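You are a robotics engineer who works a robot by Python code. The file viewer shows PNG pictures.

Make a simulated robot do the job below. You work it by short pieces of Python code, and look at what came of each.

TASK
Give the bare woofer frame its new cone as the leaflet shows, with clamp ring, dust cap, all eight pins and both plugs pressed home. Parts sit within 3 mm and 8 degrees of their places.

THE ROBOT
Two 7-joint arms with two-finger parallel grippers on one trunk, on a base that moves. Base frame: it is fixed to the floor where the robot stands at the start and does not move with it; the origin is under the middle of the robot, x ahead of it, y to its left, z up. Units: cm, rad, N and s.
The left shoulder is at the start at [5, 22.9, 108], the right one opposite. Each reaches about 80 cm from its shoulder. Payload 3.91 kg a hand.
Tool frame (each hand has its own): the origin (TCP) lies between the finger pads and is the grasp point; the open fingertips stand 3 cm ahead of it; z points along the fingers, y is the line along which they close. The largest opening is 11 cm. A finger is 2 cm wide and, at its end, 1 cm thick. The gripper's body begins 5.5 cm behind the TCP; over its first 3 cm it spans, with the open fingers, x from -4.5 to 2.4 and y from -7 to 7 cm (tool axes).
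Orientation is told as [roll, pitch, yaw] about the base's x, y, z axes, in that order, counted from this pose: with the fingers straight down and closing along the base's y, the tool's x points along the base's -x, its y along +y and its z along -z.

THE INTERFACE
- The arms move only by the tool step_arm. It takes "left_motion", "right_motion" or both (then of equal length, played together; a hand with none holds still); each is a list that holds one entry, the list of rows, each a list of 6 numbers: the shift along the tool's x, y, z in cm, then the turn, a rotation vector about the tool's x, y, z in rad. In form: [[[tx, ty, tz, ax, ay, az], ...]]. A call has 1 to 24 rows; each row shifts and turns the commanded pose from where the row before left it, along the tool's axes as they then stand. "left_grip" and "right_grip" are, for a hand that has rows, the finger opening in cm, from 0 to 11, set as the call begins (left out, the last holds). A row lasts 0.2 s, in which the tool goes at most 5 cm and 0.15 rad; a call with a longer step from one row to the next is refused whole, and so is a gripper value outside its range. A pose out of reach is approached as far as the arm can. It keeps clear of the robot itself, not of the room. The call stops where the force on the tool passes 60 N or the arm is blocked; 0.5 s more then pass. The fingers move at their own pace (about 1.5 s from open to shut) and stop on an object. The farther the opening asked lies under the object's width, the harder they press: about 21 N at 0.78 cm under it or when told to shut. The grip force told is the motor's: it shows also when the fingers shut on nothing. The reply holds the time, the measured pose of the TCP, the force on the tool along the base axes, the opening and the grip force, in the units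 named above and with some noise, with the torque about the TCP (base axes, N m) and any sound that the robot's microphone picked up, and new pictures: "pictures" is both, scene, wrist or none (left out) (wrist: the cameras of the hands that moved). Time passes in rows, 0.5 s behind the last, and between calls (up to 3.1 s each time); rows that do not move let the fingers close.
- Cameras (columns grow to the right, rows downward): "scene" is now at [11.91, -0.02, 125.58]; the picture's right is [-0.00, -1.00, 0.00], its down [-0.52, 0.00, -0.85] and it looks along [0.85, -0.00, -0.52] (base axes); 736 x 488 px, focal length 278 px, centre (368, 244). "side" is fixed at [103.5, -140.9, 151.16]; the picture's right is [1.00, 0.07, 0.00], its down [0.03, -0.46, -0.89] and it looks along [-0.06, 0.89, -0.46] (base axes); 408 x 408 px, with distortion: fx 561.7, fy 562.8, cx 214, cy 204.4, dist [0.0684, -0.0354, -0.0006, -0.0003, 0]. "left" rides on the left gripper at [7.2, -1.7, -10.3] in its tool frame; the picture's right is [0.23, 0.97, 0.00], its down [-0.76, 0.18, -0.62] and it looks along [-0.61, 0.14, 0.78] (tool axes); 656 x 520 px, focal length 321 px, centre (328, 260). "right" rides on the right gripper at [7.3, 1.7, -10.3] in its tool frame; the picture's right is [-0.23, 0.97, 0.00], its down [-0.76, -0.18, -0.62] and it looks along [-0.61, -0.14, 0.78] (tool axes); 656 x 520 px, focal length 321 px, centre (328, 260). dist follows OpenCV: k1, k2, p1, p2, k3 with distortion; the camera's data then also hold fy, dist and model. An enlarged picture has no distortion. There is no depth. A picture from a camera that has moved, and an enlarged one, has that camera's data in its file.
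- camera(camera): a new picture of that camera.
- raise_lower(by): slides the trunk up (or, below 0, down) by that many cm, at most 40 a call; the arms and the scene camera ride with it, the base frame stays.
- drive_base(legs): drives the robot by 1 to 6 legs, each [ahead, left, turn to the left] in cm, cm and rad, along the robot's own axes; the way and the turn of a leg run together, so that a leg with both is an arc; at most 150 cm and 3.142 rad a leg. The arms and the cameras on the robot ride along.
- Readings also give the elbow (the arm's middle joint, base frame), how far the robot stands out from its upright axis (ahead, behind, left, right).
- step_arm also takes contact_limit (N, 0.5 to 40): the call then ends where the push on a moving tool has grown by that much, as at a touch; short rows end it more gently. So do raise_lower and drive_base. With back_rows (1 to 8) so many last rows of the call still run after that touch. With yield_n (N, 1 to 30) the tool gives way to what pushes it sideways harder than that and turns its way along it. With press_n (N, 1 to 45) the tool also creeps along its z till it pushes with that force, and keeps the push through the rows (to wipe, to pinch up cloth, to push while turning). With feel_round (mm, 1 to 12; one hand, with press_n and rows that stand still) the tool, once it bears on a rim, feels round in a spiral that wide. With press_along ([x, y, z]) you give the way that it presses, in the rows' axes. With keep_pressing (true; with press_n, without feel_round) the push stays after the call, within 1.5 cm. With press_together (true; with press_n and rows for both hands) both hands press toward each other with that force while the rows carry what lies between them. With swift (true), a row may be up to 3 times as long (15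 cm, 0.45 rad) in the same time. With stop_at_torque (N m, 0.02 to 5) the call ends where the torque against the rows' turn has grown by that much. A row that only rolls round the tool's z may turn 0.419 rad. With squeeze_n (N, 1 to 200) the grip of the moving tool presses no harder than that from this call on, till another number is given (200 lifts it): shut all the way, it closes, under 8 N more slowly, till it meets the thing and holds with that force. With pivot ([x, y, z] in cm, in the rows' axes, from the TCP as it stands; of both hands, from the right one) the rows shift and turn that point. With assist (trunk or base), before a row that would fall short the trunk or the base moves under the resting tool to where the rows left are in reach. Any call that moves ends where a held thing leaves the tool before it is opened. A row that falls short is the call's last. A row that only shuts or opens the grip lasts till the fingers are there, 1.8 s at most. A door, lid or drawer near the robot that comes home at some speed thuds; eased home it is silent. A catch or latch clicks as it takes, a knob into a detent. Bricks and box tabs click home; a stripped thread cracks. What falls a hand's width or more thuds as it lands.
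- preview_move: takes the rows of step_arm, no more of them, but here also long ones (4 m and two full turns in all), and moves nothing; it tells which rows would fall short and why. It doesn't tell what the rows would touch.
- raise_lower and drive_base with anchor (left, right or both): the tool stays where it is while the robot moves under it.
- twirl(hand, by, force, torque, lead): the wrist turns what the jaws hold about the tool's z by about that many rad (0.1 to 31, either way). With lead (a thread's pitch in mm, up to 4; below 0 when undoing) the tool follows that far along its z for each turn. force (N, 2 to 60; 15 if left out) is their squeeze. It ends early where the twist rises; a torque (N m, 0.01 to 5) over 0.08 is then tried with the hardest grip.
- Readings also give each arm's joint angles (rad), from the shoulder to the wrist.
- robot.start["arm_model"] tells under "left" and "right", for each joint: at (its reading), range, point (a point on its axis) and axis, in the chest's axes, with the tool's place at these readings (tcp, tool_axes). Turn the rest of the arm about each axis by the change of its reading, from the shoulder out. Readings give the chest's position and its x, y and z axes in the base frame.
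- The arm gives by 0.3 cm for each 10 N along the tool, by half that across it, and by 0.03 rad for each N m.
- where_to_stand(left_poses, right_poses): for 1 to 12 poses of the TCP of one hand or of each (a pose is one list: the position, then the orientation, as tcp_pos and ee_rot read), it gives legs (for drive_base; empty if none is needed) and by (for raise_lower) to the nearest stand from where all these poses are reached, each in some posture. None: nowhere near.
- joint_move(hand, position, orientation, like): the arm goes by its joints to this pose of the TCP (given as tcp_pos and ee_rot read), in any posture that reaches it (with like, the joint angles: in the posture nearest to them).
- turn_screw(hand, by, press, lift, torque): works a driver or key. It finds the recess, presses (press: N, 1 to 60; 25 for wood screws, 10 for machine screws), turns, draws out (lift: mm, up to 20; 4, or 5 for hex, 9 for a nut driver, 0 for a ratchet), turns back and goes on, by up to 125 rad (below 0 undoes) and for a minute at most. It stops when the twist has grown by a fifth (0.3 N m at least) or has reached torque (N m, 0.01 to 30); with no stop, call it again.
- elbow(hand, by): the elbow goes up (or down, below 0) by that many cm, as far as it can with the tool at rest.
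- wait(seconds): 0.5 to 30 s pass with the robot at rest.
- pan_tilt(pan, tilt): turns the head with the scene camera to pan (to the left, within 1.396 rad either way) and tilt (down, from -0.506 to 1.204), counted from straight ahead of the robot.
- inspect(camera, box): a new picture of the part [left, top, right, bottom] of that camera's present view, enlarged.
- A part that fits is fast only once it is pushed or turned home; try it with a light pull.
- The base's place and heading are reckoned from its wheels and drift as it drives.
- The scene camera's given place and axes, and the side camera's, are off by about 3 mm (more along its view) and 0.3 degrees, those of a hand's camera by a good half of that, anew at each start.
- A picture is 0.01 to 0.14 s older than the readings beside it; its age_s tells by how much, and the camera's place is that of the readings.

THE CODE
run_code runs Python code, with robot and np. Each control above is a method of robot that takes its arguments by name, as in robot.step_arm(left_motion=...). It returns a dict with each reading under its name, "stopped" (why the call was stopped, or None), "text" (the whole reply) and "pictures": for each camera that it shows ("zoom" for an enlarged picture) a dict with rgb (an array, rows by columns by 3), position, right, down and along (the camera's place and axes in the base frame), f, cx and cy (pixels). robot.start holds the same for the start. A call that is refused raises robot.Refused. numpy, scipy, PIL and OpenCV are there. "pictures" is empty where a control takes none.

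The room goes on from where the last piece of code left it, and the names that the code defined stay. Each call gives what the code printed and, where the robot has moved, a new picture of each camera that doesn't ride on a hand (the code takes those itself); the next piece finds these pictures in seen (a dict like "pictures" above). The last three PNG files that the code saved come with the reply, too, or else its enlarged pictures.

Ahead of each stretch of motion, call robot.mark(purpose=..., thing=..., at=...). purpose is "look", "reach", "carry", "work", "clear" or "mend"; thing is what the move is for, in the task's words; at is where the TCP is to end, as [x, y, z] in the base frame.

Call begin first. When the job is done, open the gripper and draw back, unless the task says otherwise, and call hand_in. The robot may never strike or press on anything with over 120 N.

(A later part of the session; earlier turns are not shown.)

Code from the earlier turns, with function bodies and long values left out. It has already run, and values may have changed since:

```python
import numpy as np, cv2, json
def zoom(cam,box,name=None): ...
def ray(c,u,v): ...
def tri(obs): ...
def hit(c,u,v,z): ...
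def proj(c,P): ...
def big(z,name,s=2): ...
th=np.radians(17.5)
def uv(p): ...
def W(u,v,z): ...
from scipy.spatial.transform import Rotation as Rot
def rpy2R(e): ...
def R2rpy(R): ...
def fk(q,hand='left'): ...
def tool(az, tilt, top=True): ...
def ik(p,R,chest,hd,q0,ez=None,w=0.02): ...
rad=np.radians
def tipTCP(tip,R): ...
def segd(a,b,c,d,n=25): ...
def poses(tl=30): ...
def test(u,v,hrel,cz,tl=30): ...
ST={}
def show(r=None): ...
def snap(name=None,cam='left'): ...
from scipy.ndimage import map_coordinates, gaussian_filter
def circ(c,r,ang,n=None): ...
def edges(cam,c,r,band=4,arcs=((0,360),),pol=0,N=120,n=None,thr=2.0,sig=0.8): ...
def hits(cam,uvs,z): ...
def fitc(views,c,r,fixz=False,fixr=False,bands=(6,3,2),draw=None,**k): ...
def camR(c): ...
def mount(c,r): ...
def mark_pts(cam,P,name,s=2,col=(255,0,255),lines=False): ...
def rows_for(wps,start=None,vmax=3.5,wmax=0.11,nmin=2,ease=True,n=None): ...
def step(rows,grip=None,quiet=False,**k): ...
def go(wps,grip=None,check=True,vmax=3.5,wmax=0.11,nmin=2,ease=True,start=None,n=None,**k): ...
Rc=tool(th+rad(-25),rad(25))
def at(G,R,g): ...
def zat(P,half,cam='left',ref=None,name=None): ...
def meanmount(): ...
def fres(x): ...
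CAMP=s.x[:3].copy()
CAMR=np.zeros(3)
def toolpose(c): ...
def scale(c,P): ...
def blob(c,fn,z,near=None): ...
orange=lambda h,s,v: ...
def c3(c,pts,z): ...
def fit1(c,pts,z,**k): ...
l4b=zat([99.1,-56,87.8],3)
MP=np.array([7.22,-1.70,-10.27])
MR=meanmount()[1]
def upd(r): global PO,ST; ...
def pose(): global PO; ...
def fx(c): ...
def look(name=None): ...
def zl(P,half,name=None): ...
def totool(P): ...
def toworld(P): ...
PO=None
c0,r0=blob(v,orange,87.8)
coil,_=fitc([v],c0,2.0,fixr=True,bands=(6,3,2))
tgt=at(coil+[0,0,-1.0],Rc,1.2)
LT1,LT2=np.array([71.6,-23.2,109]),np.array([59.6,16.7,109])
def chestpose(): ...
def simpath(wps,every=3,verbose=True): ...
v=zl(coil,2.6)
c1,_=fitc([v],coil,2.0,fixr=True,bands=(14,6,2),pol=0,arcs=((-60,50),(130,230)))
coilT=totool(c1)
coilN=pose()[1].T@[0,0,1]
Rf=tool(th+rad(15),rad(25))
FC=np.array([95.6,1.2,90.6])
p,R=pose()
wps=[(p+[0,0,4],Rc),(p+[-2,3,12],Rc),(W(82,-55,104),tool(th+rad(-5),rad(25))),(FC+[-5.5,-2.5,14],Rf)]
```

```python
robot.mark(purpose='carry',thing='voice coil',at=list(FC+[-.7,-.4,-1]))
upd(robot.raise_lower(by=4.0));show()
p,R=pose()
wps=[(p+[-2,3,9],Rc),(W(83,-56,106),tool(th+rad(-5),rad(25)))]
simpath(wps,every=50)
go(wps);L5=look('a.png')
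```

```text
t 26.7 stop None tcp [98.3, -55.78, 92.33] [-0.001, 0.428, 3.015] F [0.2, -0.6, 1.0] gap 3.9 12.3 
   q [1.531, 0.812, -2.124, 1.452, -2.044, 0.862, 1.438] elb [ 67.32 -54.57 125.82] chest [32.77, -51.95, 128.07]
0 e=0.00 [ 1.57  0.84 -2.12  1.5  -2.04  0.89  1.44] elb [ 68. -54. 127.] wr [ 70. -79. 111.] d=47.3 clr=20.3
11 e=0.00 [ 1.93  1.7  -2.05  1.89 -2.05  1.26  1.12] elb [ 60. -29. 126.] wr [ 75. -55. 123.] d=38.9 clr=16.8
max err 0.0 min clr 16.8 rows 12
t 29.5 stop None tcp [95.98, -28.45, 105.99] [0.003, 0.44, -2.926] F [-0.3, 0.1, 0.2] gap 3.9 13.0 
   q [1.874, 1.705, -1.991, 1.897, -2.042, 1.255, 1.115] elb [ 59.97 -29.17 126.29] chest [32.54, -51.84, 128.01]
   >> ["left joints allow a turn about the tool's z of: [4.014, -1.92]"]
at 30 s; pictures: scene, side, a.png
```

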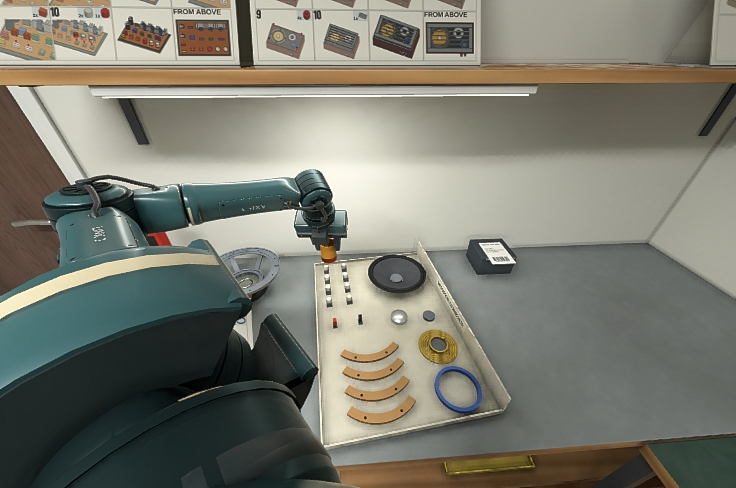

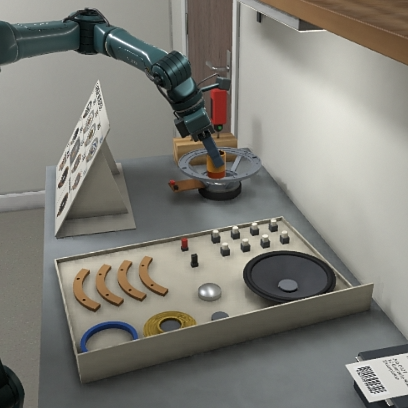

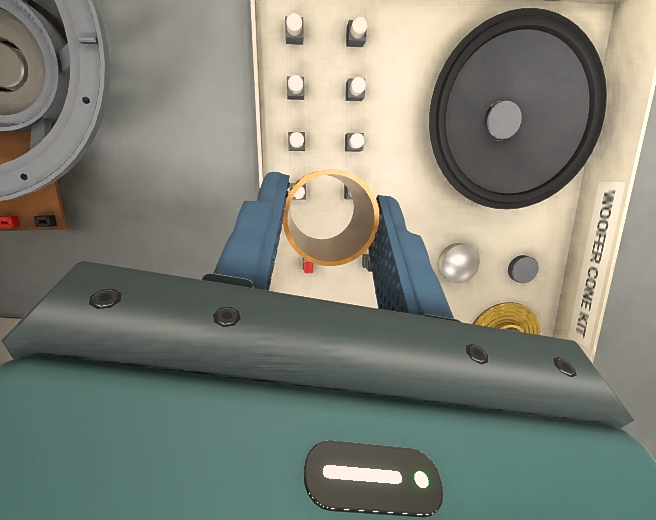

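```python
l5cone=fx(zoom('left',[390,0,656,215],'a.png'));l5pin=fx(zoom('left',[235,0,425,160]));l5fr=fx(zoom('left',[0,0,300,240],'b.png'))
def simq(q,start,wps):
    rows,path=rows_for(wps,start=start);ch,hd=chestpose();mc=99;me=0;mj=0
    for p,R in path:
        q1,e,pts=ik(p,R,ch,hd,q);mj=max(mj,np.abs(q1-q).max());q=q1
        mc=min(mc,segd(pts[1],pts[3],LT1,LT2),segd(pts[3],pts[5],LT1,LT2),segd(pts[5],p,LT1,LT2));me=max(me,e)
    return q,f'err {me:.2f} clr {mc:.1f} jstep {mj:.2f} q {q.round(2)} elb {uv(pts[3]).round(0)}'
p,R=pose();ch,hd=chestpose();q=np.array(ST['left_joint angles'])
for ez in (126.3,128,129.5,131,133,136):
    for _ in range(6): q,e,pts=ik(p,R,ch,hd,q,ez=ez,w=0.1)
    print(ez,q.round(2),uv(pts[3]).round(1))
    print('   frame',simq(q,(p,R),[(FC+[-5.5,-2.5,14],Rf),(FC+[-.7,-.4,-1],Rf)])[1])
    print('   spider',simq(q,(p,R),[(np.array([89.5,-58.8,98]),Rc),(np.array([89.5,-58.8,85]),Rc)])[1])
```

```text
126.3 [ 1.96  1.7  -2.07  1.89 -2.05  1.26  1.11] [ 60.2 -29.1 126.3]
   frame err 0.00 clr 9.2 jstep 0.39 q [ 1.7   1.68 -2.55  1.07 -1.45  0.46  0.68] elb [ 60. -29. 126.]
   spider err 0.00 clr 17.0 jstep 0.12 q [ 1.36  0.68 -2.14  1.55 -2.33  0.91  1.82] elb [ 66. -57. 122.]
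128 [ 1.48  1.68 -1.64  1.89 -2.01  1.2   1.14] [ 60.4 -29.2 128. ]
   frame err 0.00 clr 12.3 jstep 0.19 q [ 1.53  1.66 -2.42  1.07 -1.39  0.43  0.67] elb [ 60. -29. 127.]
   spider err 0.00 clr 13.8 jstep 0.11 q [ 1.13  0.76 -1.79  1.55 -2.43  1.04  1.66] elb [ 65. -54. 117.]
129.5 [ 1.02  1.69 -1.22  1.89 -1.99  1.15  1.17] [ 60.6 -29.5 129.5]
   frame err 0.00 clr 13.1 jstep 0.14 q [ 1.02  1.63 -2.    1.07 -1.29  0.39  0.64] elb [ 61. -30. 127.]
   spider err 0.00 clr 10.6 jstep 0.15 q [ 0.95  0.77 -1.53  1.55 -2.5   1.13  1.54] elb [ 64. -52. 114.]
131 [ 0.66  1.71 -0.91  1.89 -1.96  1.11  1.19] [ 60.7 -29.8 131. ]
   frame err 0.00 clr 13.3 jstep 0.13 q [ 0.74  1.63 -1.75  1.07 -1.25  0.37  0.63] elb [ 61. -30. 128.]
   spider err 0.00 clr 7.0 jstep 0.14 q [ 0.71  0.73 -1.18  1.55 -2.62  1.23  1.37] elb [ 62. -51. 110.]
133 [ 0.36  1.76 -0.66  1.89 -1.92  1.04  1.22] [ 60.9 -30.4 133. ]
   frame err 0.00 clr 13.4 jstep 0.14 q [ 0.57  1.63 -1.6   1.07 -1.22  0.36  0.62] elb [ 61. -30. 128.]
   spider err 0.00 clr 6.0 jstep 0.18 q [ 0.61  0.69 -1.01  1.55 -2.69  1.27  1.29] elb [ 60. -50. 108.]
136 [ 0.1   1.86 -0.5   1.89 -1.87  0.93  1.26] [ 61.  -31.8 136. ]
   frame err 0.00 clr 13.5 jstep 0.17 q [ 0.47  1.63 -1.5   1.07 -1.21  0.36  0.62] elb [ 61. -31. 128.]
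   spider err 10.31 clr 20.5 jstep 0.33 q [-1.13  2.55  0.26  1.87 -2.27  0.41  2.16] elb [ 65. -58. 137.]
at 30 s; pictures: a.png, b.png
```

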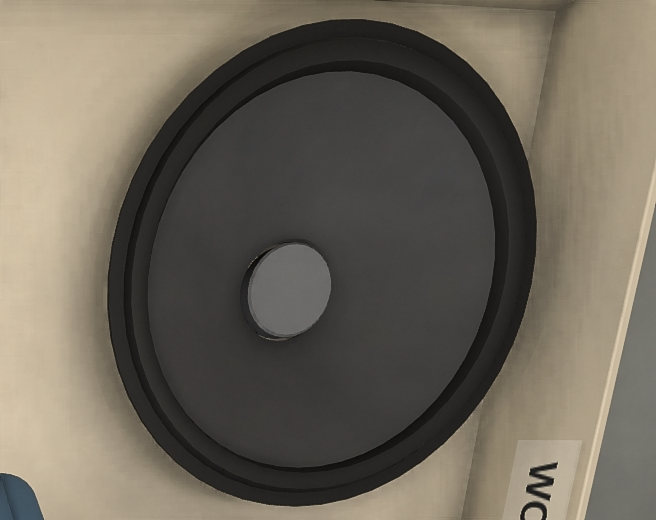

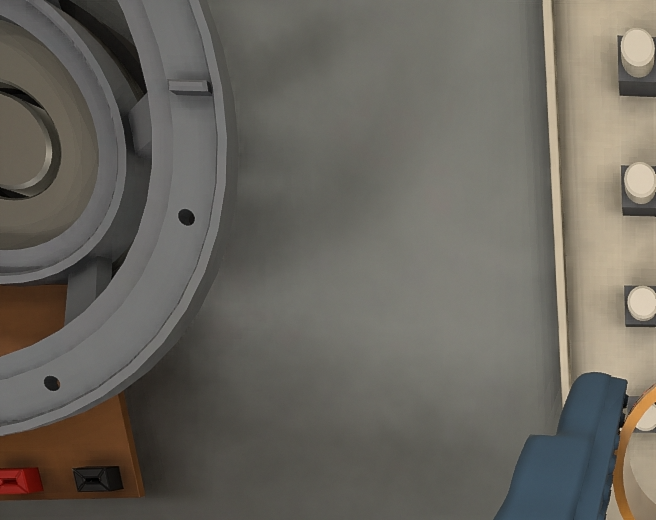

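```python
upd(robot.elbow(hand='left',by=1.7));show()
wps=[(FC+[-5.0,-2.5,13],Rf)]
simpath(wps,every=50)
go(wps);L6=look('a.png')
```

```text
t 30.6 stop None tcp [95.9, -28.47, 106.12] [0.001, 0.44, -2.926] F [0.7, 0.2, 0.0] gap 3.9 12.1 
   q [1.667, 1.693, -1.813, 1.897, -2.028, 1.227, 1.134] elb [ 60.44 -29.22 127.51] chest [32.66, -51.94, 128.12]
0 e=0.00 [ 1.67  1.72 -1.81  1.9  -2.03  1.22  1.12] elb [ 60. -28. 127.] wr [ 75. -54. 123.] d=38.8 clr=17.3
9 e=0.00 [ 1.66  2.11 -1.83  1.56 -1.91  1.05  0.75] elb [ 50. -21. 126.] wr [ 78. -31. 121.] d=46.2 clr=14.8
max err 0.0 min clr 14.8 rows 10
t 33.1 stop None tcp [90.68, -1.4, 103.39] [0.005, 0.436, -2.569] F [-1.0, 0.0, -0.3] gap 3.9 12.0 
   q [1.604, 2.101, -1.813, 1.56, -1.887, 1.021, 0.766] elb [ 50.22 -21.67 126.82] chest [32.65, -51.92, 128.06]
   >> ["left joints allow a turn about the tool's z of: [3.84, -2.793]"]
at 33 s; pictures: scene, side, a.png
```

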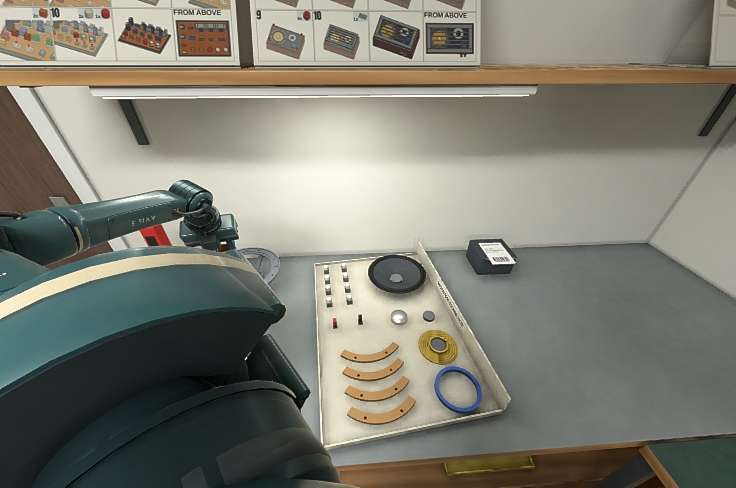

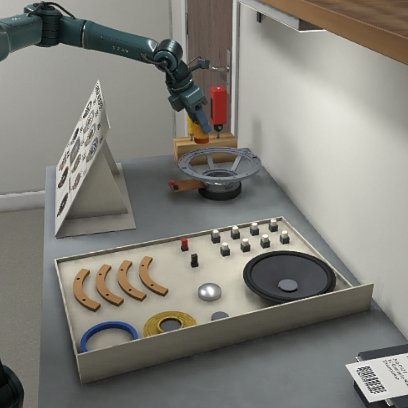

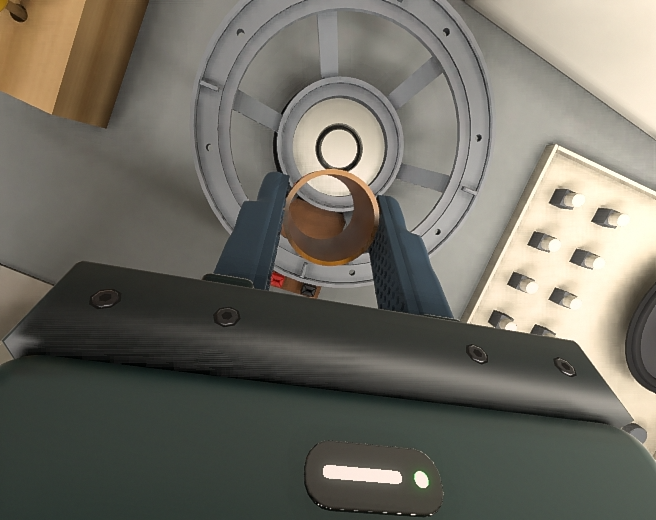

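```python
l6a=fx(zoom('left',[255,70,425,215]));big(l6a,'a.png')
l6b=fx(zoom('left',[165,0,525,295]));big(l6b,'b.png')
l6c=fx(zoom('left',[284,105,394,192]));big(l6c,'c.png')
l6d=fx(zoom('left',[255,225,365,312]))
l6e=fx(zoom('left',[270,165,396,265]))
```

```text
at 33 s; pictures: a.png, b.png, c.png
```

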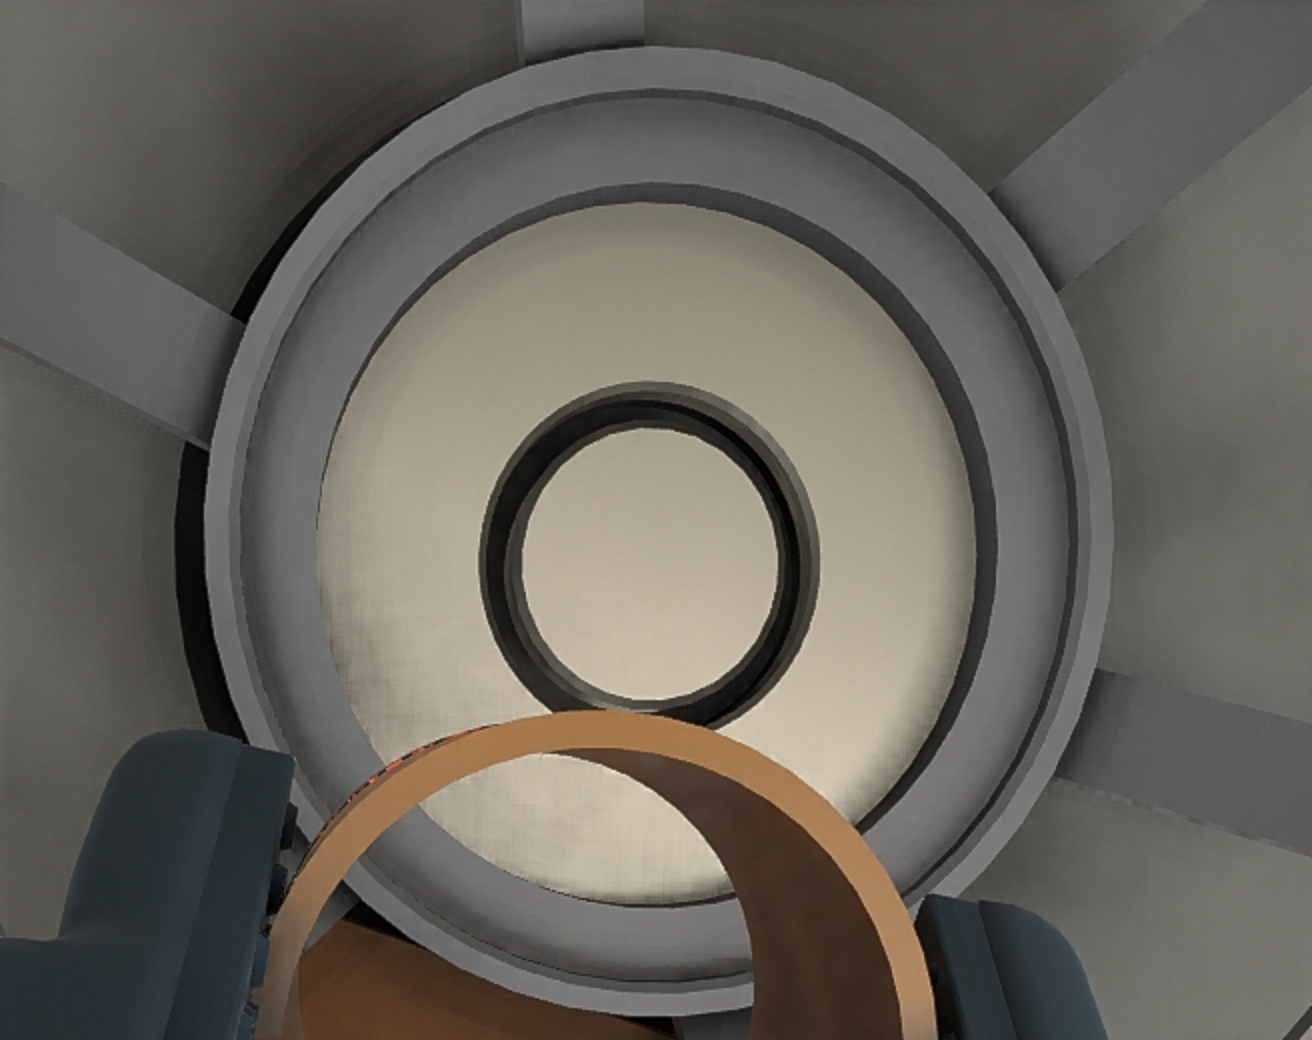

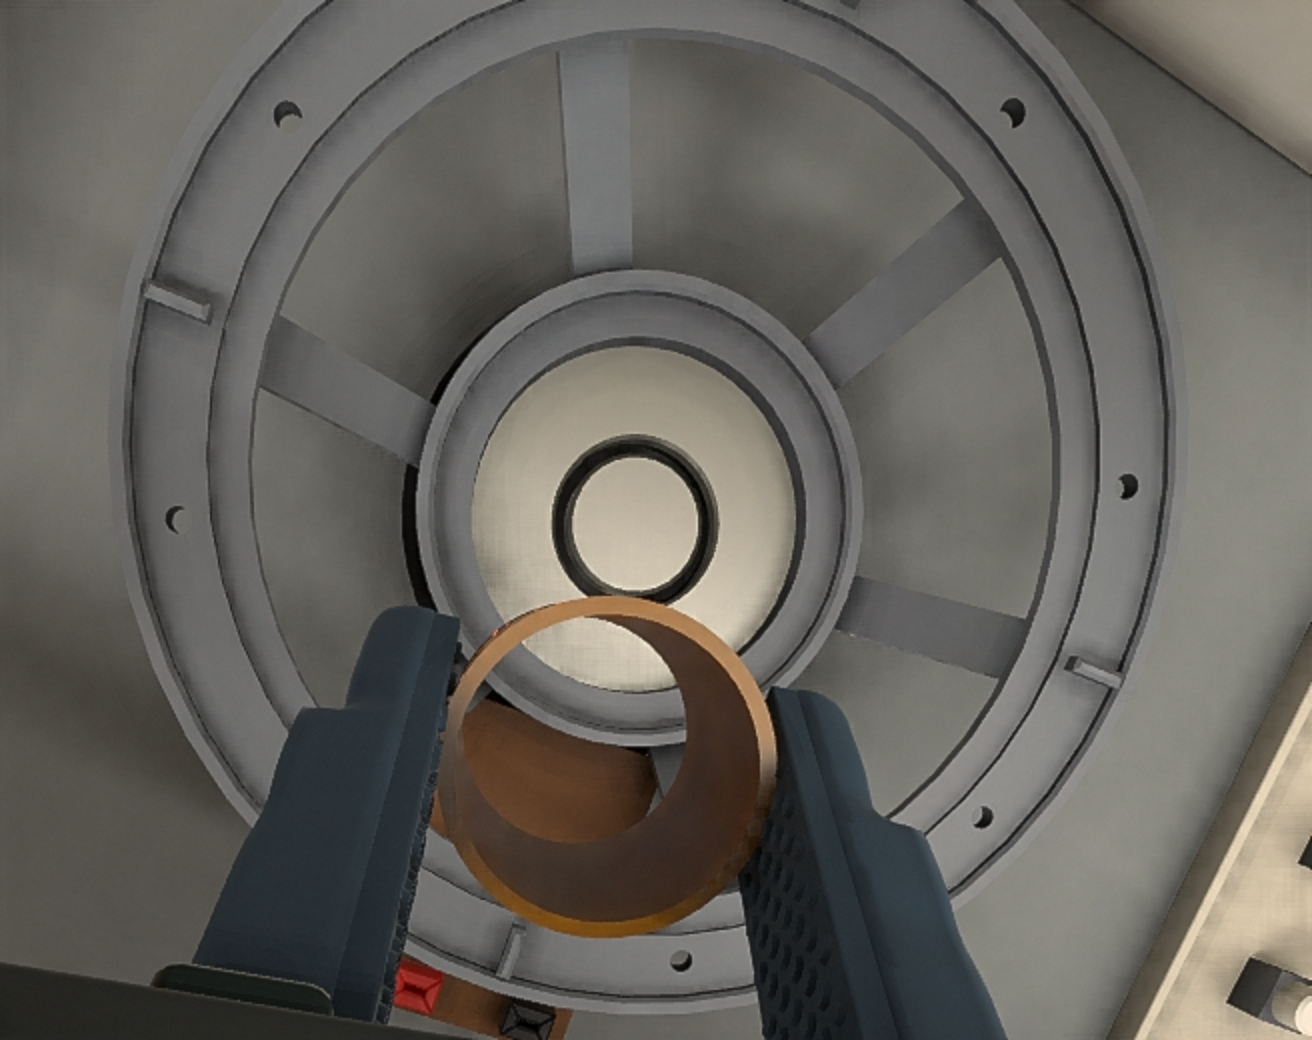

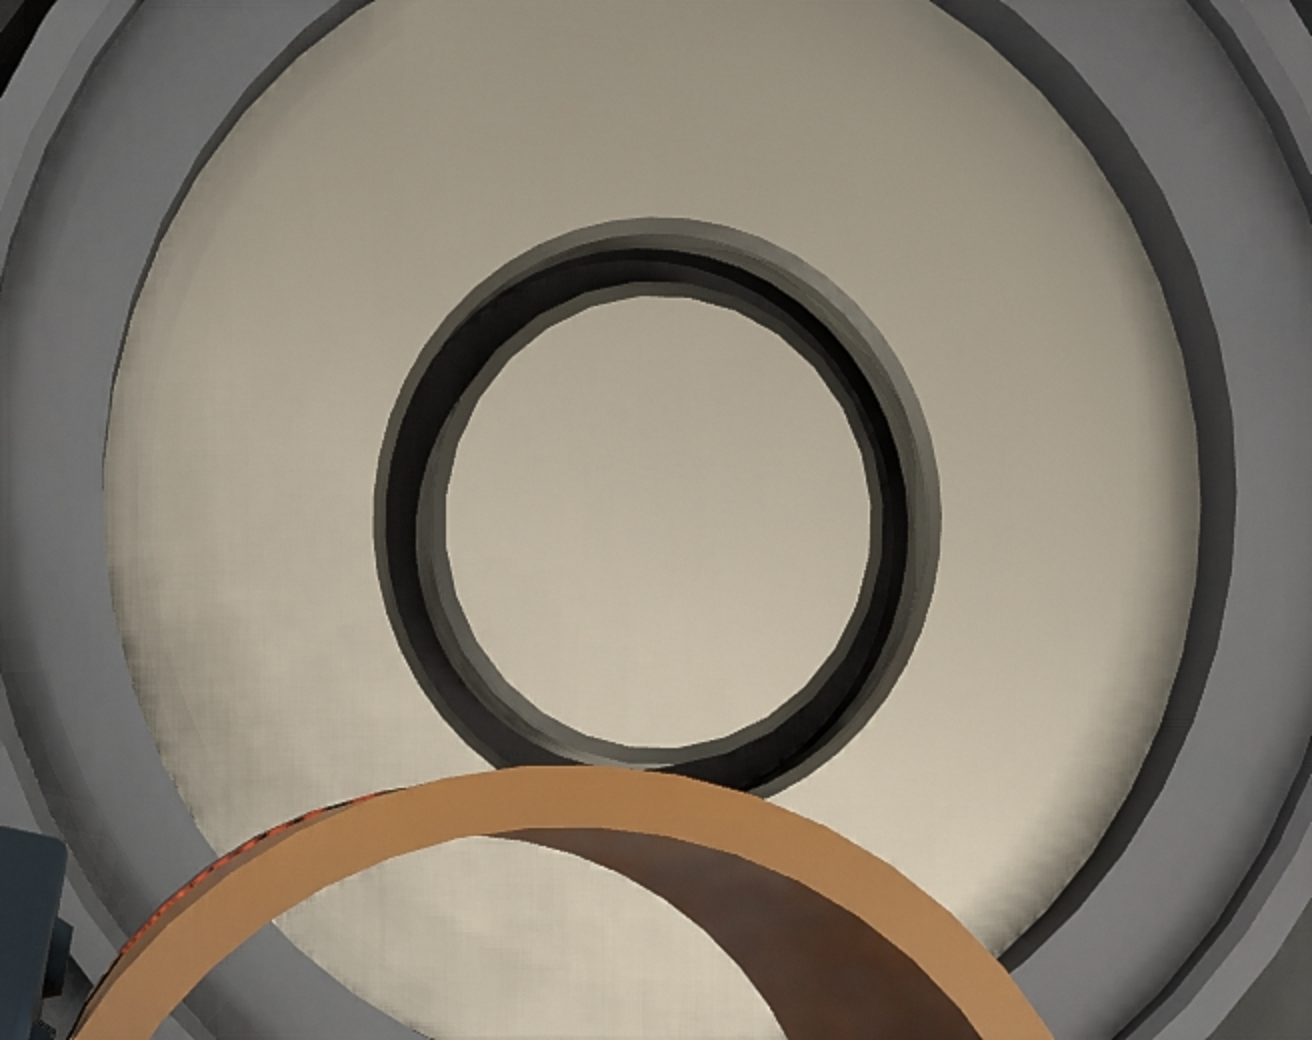

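```python
print('hole',tri([(l6b,983/2,817/2),(l5fr,186,216.5)]),tri([(l6b,681/2,961/2),(l5fr,52,383)]))
print('rib',tri([(l6b,1072/2,663/2),(l5fr,171,85)]))
for zz in (85,85.5,86):
    a_=fit1(l6c,[(223,262),(436,258),(330,147),(328,374)],zz,pol=-1)
    b_=fit1(l5fr,[(46,140),(0,97),(0,188),(30,110),(32,176)],zz,pol=-1,arcs=((-150,-20),))
fit1(l6c,[(187,255),(470,258),(330,109),(440,345)],85.5,pol=1)
ct,_=fitc([l6e],toworld(coilT),2.0,fixr=True,bands=(10,4,2),arcs=((-30,100),(170,260)));print(totool(ct),coilT)
fitc([l6e],toworld(coilT),1.8,fixr=True,bands=(10,4,2),arcs=((-60,10),(170,290)))
pts=[(590/2,616/2),(686/2,720/2),(570/2,842/2),(463/2,735/2)]
for L in (5.0,5.3,5.6):
    c0,r0=fit1(l6b,pts,ct[2]-L,pol=-1,arcs=((-70,20),),bands=(3,2));print(L,c3(l6b,pts,ct[2]-L),ct)
```

```text
hole (array([96.58, -9.92, 90.93]), [0.01, 0.01]) (array([89.32, -7.24, 90.88]), [0.0, 0.0])
rib (array([100.25,  -8.64,  91.17]), [0.01, 0.01])
  circle [96.283  0.15  85.   ] r 1.653 n [120] med res 0.003
  circle [96.026  0.478 85.   ] r 1.69 n [30] med res 0.015
  circle [96.206  0.168 85.5  ] r 1.626 n [120] med res 0.003
  circle [96.049  0.08  85.5  ] r 1.665 n [30] med res 0.014
  circle [96.128  0.185 86.   ] r 1.599 n [120] med res 0.003
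  circle [96.073 -0.318 86.   ] r 1.639 n [30] med res 0.014
  circle [96.207  0.168 85.5  ] r 2.175 n [101] med res 0.002
  circle [ 91.365  -0.96  102.751] r 2.0 n [59] med res 0.002
[ 0.40714278 -0.02647458  0.92103211] [ 0.40435214 -0.02757191  0.92205914]
  circle [ 91.364  -0.962 102.751] r 1.8 n [62] med res 0.001
  circle [91.414 -0.946 97.751] r 1.789 n [28] med res 0.002
5.0 (array([91.42416774, -0.93455824, 97.75103631]), np.float64(1.7888240092218954)) [ 91.36488529  -0.96000235 102.75103631]
  circle [91.412 -0.982 97.451] r 1.818 n [28] med res 0.002
5.3 (array([91.42308332, -0.97030427, 97.45103631]), np.float64(1.8183513093902115)) [ 91.36488529  -0.96000235 102.75103631]
  circle [91.411 -1.018 97.151] r 1.848 n [28] med res 0.002
5.6 (array([91.4219989 , -1.00605031, 97.15103631]), np.float64(1.847878609558522)) [ 91.36488529  -0.96000235 102.75103631]
at 33 s; pictures: none, as the robot has not moved
```

```python
pole=np.array([96.2,0.17,85.45]);coilB=totool([91.41,-0.96,97.63])
def place(PT,target,R): return np.array(target)-R@PT
t1=place(coilB,pole+[0,0,0.9],Rf)
wps=[(t1+[-.6,-.3,5],Rf),(t1,Rf)]
simpath(wps,every=50)
go(wps,vmax=2.5)
L7=look('a.png');l7=fx(zoom('left',[270,160,396,260]));big(l7,'b.png')
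big(zoom('side',[170,125,270,225]),'c.png')
```

```text
0 e=0.00 [ 1.62  2.05 -1.86  1.5  -1.88  0.98  0.76] elb [ 52. -22. 127.] wr [ 80. -31. 120.] d=47.4 clr=14.8
4 e=0.00 [ 1.64  1.75 -2.33  1.15 -1.62  0.59  0.75] elb [ 59. -28. 126.] wr [ 83. -31. 109.] d=53.4 clr=12.8
max err 0.0 min clr 12.8 rows 5
t 34.9 stop None tcp [95.39, -0.2, 92.24] [-0.005, 0.437, -2.582] F [0.0, -0.3, -0.9] gap 3.9 11.7 
   q [1.592, 1.756, -2.283, 1.162, -1.627, 0.586, 0.754] elb [ 58.74 -27.52 126.42] chest [32.76, -51.9, 127.84]
   >> ["left joints allow a turn about the tool's z of: [3.665, -2.269]"]
at 35 s; pictures: scene, side, a.png, b.png, c.png
```

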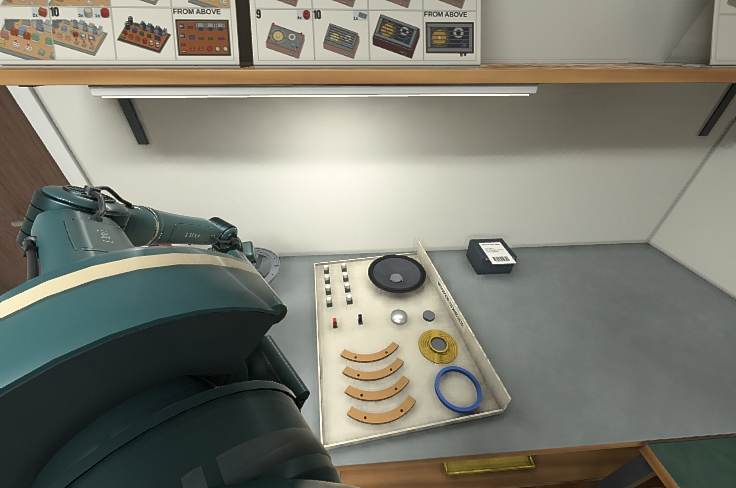

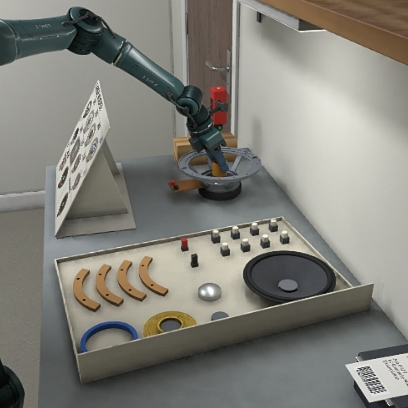

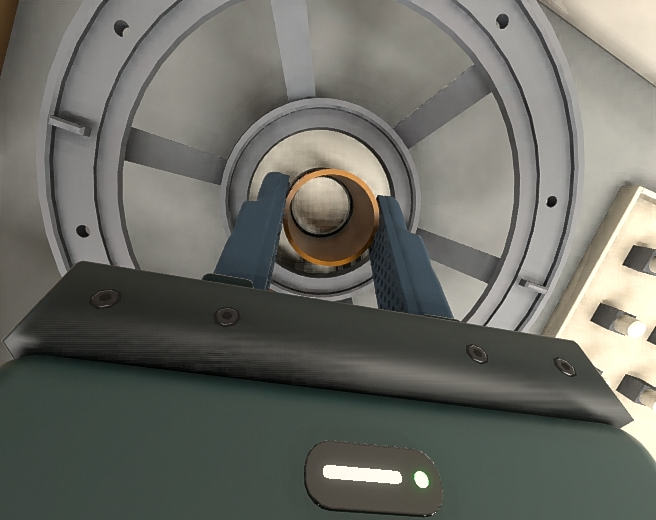

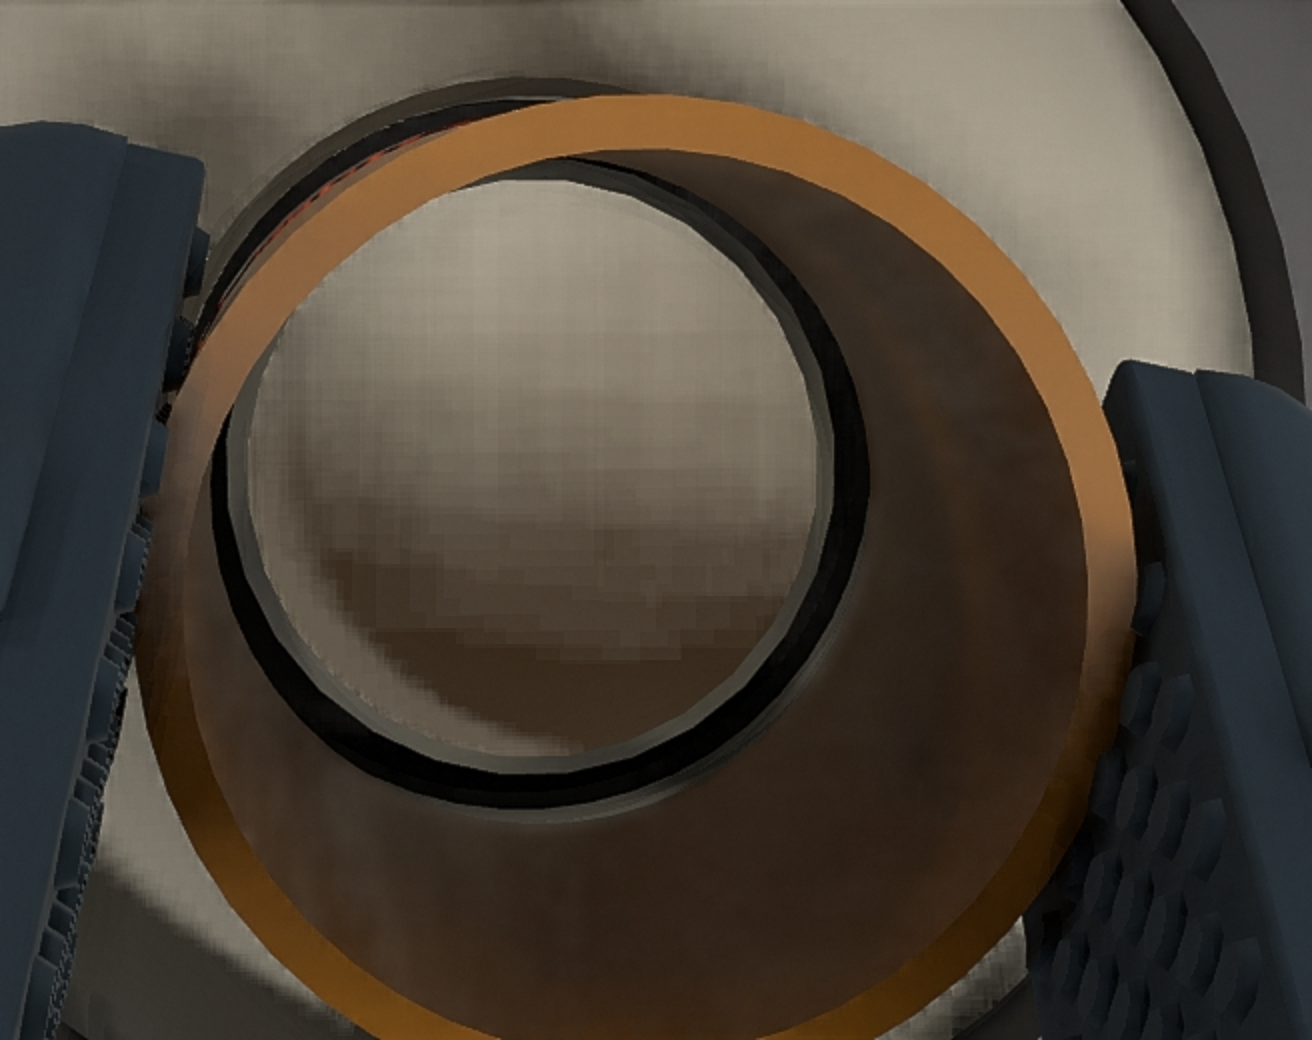

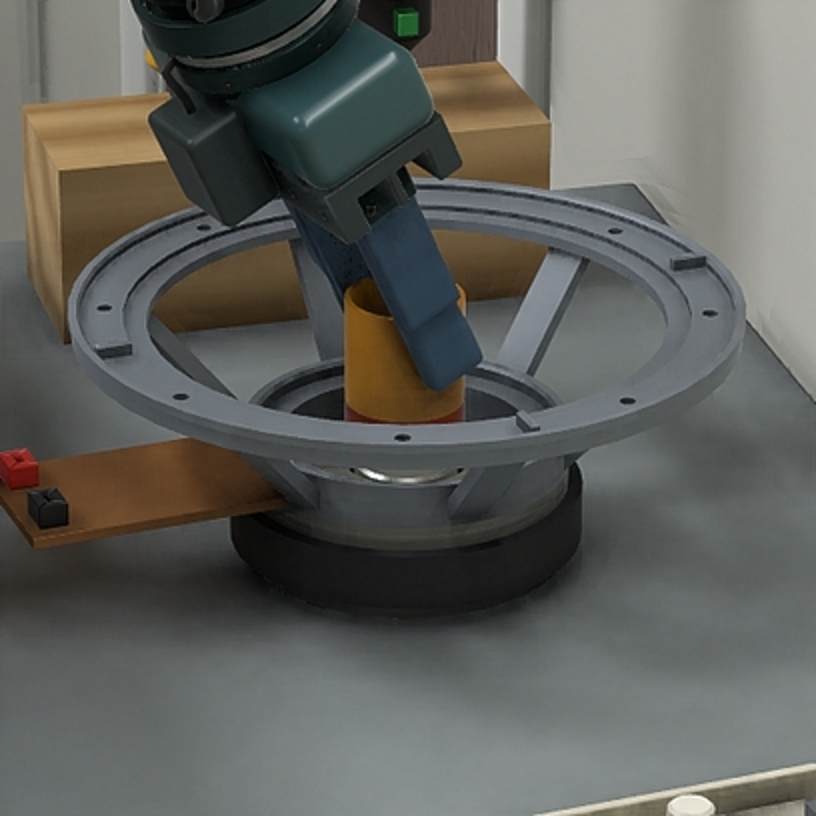

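```python
c0,r0=c3(l7,[(124,230),(409,230),(265,90),(265,378)],85.45);print(c0,r0)
pl,_=fitc([l7],c0,1.628,fixr=True,bands=(4,2),pol=-1,arcs=((-130,40),(90,130)))
pl2,_=fitc([l7],c0,r0,fixz=True,bands=(4,2),pol=-1,arcs=((-130,40),(90,130)))
print('coil bottom',toworld(coilB))
l7b=fx(zoom('left',[190,90,456,305]))
def radial(c,cen,z,az,r0,r1,step_=.01,half=3):
    rs=np.arange(r0,r1,step_);vs=[]
    for a in np.radians(np.linspace(az-half,az+half,7)):
        q=proj(c,np.array([cen[0],cen[1],z])+np.outer(rs,[np.cos(a),np.sin(a),0]));vs.append(map_coordinates(c['rgb'].mean(2),[q[:,1]-.5,q[:,0]-.5],order=1))
    v=gaussian_filter(np.mean(vs,0),1.5);g=np.gradient(v)
    from scipy.signal import find_peaks
    pk,_=find_peaks(np.abs(g),height=.45,distance=4);return [(round(float(rs[i]),2),round(float(g[i]),1)) for i in pk]
for zz in (86.5,87,87.5):
    print(zz);a_=fit1(l6a,[(103,260),(556,265),(330,23),(330,507)],zz,pol=0,arcs=((-110,130),))
    b_=fit1(L7,[(221,190),(421,200),(318,97),(318,301)],zz,pol=0,arcs=((-50,110),),bands=(3,2))
```

```text
[96.16292038  0.20878215 85.45      ] 1.629756571107689
  circle [96.16   0.21  85.461] r 1.628 n [50] med res 0.003
  circle [96.16   0.208 85.45 ] r 1.629 n [50] med res 0.003
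coil bottom [96.11360734  0.1917316  86.40747954]
86.5
  circle [96.286  0.151 86.5  ] r 5.59 n [75] med res 0.004
  circle [96.17   0.165 86.5  ] r 5.642 n [53] med res 0.005
87
  circle [96.205  0.17  87.   ] r 5.495 n [75] med res 0.004
  circle [96.173  0.222 87.   ] r 5.487 n [53] med res 0.005
87.5
  circle [96.123  0.188 87.5  ] r 5.4 n [75] med res 0.003
  circle [96.176  0.279 87.5  ] r 5.333 n [53] med res 0.005
at 35 s; pictures: 158_zoom.png
```

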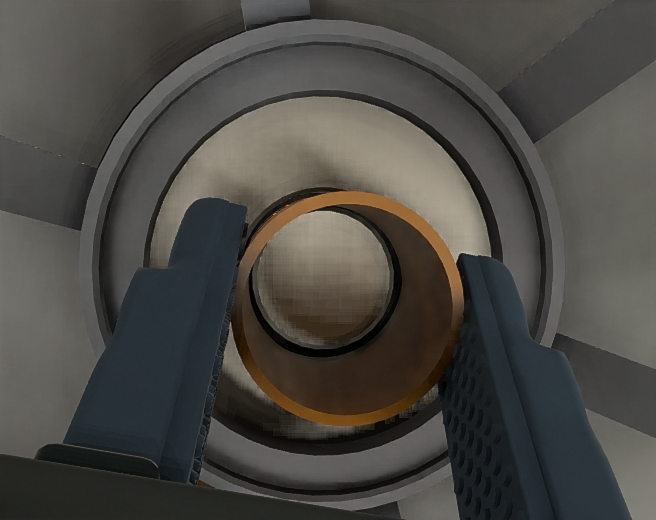

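```python
def wrows(ds):
    R=pose()[1];return [[*map(float,R.T@np.array(d,float)),0,0,0] for d in ds]
def down(total,dz=0.25,first=(0,0),**k):
    n=int(np.ceil(total/dz));ds=[[0,0,-total/n] for _ in range(n)];ds[0][0],ds[0][1]=first
    return step(wrows(ds),**k)
d=pl-toworld(coilB)
robot.mark(purpose='carry',thing='voice coil',at=list(pose()[0]+[d[0],d[1],-2.6]))
down(3.4,dz=0.25,first=d[:2],contact_limit=4)
print('coil bottom',toworld(coilB));look('a.png');big(zoom('side',[170,125,270,225]),'c.png')
```

```text
t 37.5 stop stopped in row 11 (left hand): the force on the tool changed by as much as was asked; the commanded pose now lies on the row's line, as far along as the tool got tcp [95.43, -0.37, 89.93] [-0.004, 0.436, -2.582] F [0.5, 0.1, 0.2] gap 3.9 12.1 
   q [1.415, 1.649, -2.314, 1.093, -1.436, 0.438, 0.731] elb [ 60.87 -29.74 127.05] chest [32.66, -51.91, 128.22]
   >> ["left joints allow a turn about the tool's z of: [3.665, -2.269]", "stopped in row 11 (left hand): the force on the tool changed by as much as was asked; the commanded pose now lies on the row's line, as far along as the tool got"]
coil bottom [96.11769775  0.18289926 84.20286292]
at 38 s; pictures: scene, side, a.png, c.png
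```

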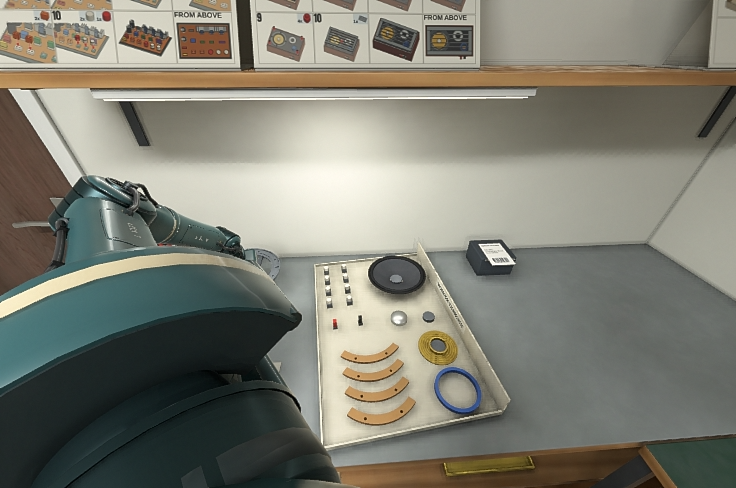

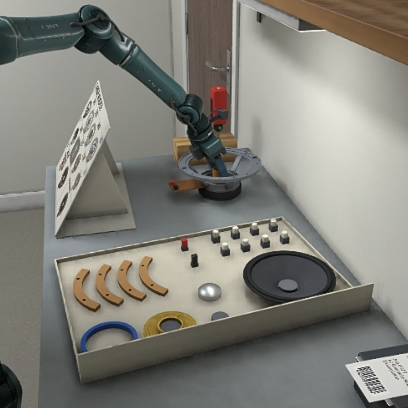

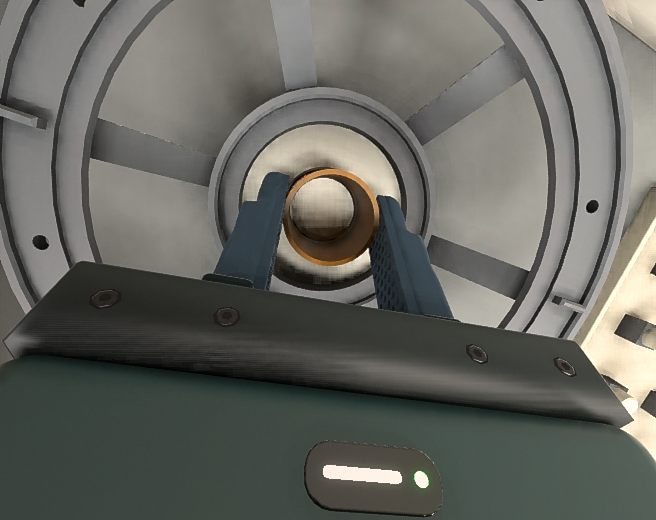

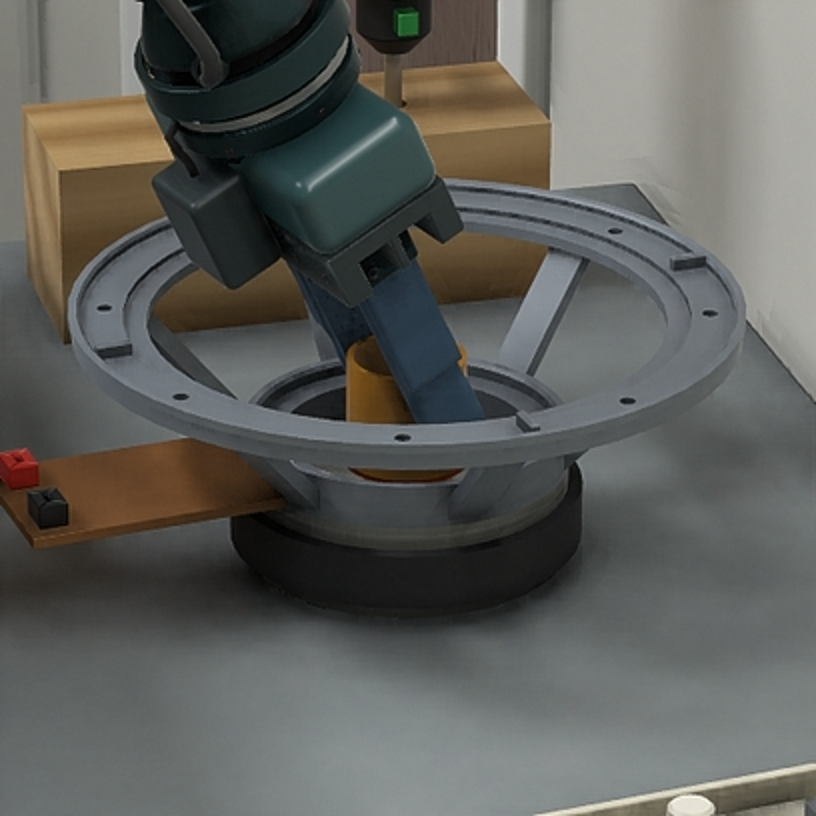

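```python
robot.mark(purpose='clear',thing='voice coil',at=list(pose()[0]+[-1,-.5,9]))
step([[0]*6],grip=5.2,quiet=True)
v=zl([96.16,0.2,89.3],2.7);coilF,_=fitc([v],[96.16,0.2,89.3],2.0,fixr=True,bands=(14,6,2),arcs=((-30,100),(170,260)))
spd=np.array([90.15,-58.83,83.6]);Rs=tool(th+rad(-30),rad(25))
def atc(C,R,dx=0.3):
    # TCP such that the fingers' lowest edge is at the height of C and dx short of it (horizontally)
    x=R[:,0];sg=-1 if x[2]>0 else 1;h=np.array([R[0,2],R[1,2],0]);h=h/np.linalg.norm(h)
    return np.array(C)-dx*h-(R[:,2]*3+sg*x)
ts=atc(spd+[0,0,-0.8],Rs)
p,R=pose()
wps=[(p+[-.5,-.3,5],Rf),(W(87,-36,100),tool(th+rad(8),rad(25))),(W(78,-62,99),tool(th+rad(-15),rad(25))),(ts+[0,0,5.5],Rs)]
simpath(wps,every=4)
```

```text
circle [96.18  0.2  89.35] r 2.0 n [73] med res 0.001
0 e=0.00 [ 1.43  1.7  -2.23  1.13 -1.52  0.51  0.74] elb [ 60. -28. 127.] wr [ 83. -31. 109.] d=53.6 clr=13.3
4 e=0.00 [ 1.42  1.93 -1.85  1.56 -1.88  0.84  0.88] elb [ 55. -24. 129.] wr [ 80. -36. 117.] d=46.1 clr=15.1
8 e=0.00 [ 1.42  1.85 -1.83  1.83 -2.05  0.93  1.09] elb [ 57. -26. 129.] wr [ 75. -46. 117.] d=40.4 clr=14.3
12 e=0.00 [ 1.43  1.63 -1.83  1.96 -2.17  1.03  1.28] elb [ 62. -31. 128.] wr [ 71. -57. 116.] d=37.4 clr=13.7
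16 e=0.00 [ 1.41  1.32 -1.83  1.95 -2.24  1.09  1.44] elb [ 66. -39. 126.] wr [ 67. -67. 115.] d=37.6 clr=15.0
20 e=0.00 [ 1.32  0.96 -1.84  1.8  -2.31  1.1   1.56] elb [ 67. -49. 123.] wr [ 62. -76. 110.] d=41.1 clr=15.9
22 e=0.00 [ 1.3   0.85 -1.84  1.72 -2.33  1.09  1.57] elb [ 67. -53. 122.] wr [ 61. -79. 109.] d=42.8 clr=16.1
max err 0.0 min clr 13.3 rows 23
at 38 s; pictures: scene, side, 167_zoom.png
```

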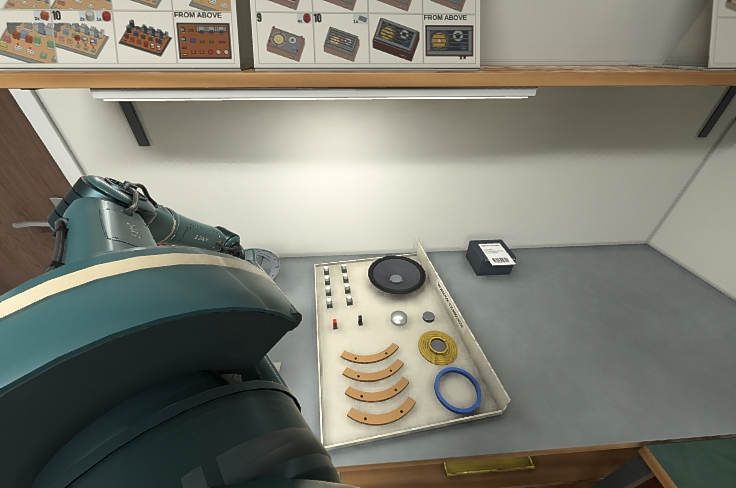

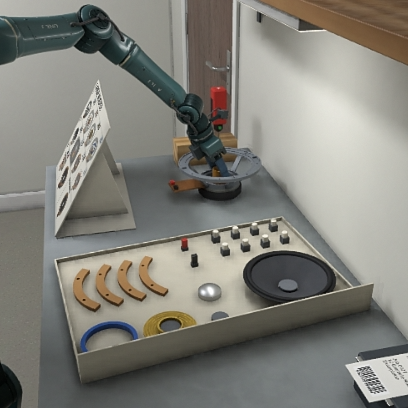

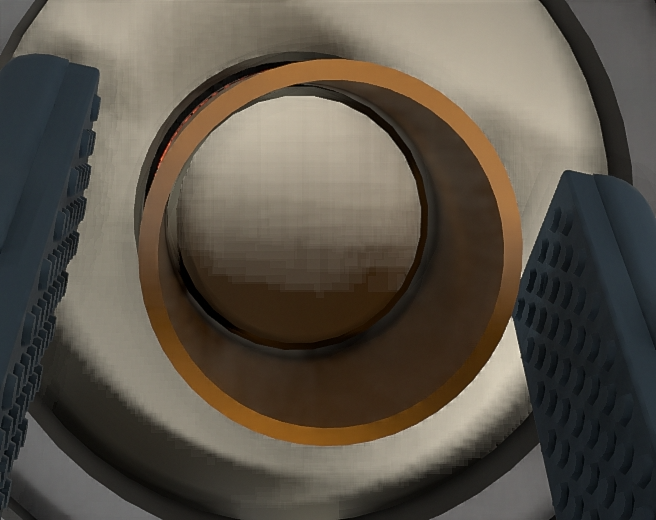

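```python
wps[0]=(p+[-.4,-.2,6.5],Rf)
robot.mark(purpose='reach',thing='spider',at=list(ts))
go(wps,grip=6.4,vmax=3.8)
L8=look('a.png');l8=zl(spd,5.5,'b.png');l8c=zl(spd,2.8,'c.png')
```

```text
t 43.1 stop None tcp [89.63, -58.65, 91.54] [0.001, 0.437, 2.928] F [-0.5, 0.2, 0.5] gap 6.41 0.1 
   q [1.248, 0.86, -1.775, 1.721, -2.344, 1.112, 1.546] elb [ 66.72 -52.27 121.19] chest [32.68, -51.9, 128.42]
   >> ["left joints allow a turn about the tool's z of: [4.887, -2.094]"]
at 43 s; pictures: scene, side, a.png, b.png, c.png
```

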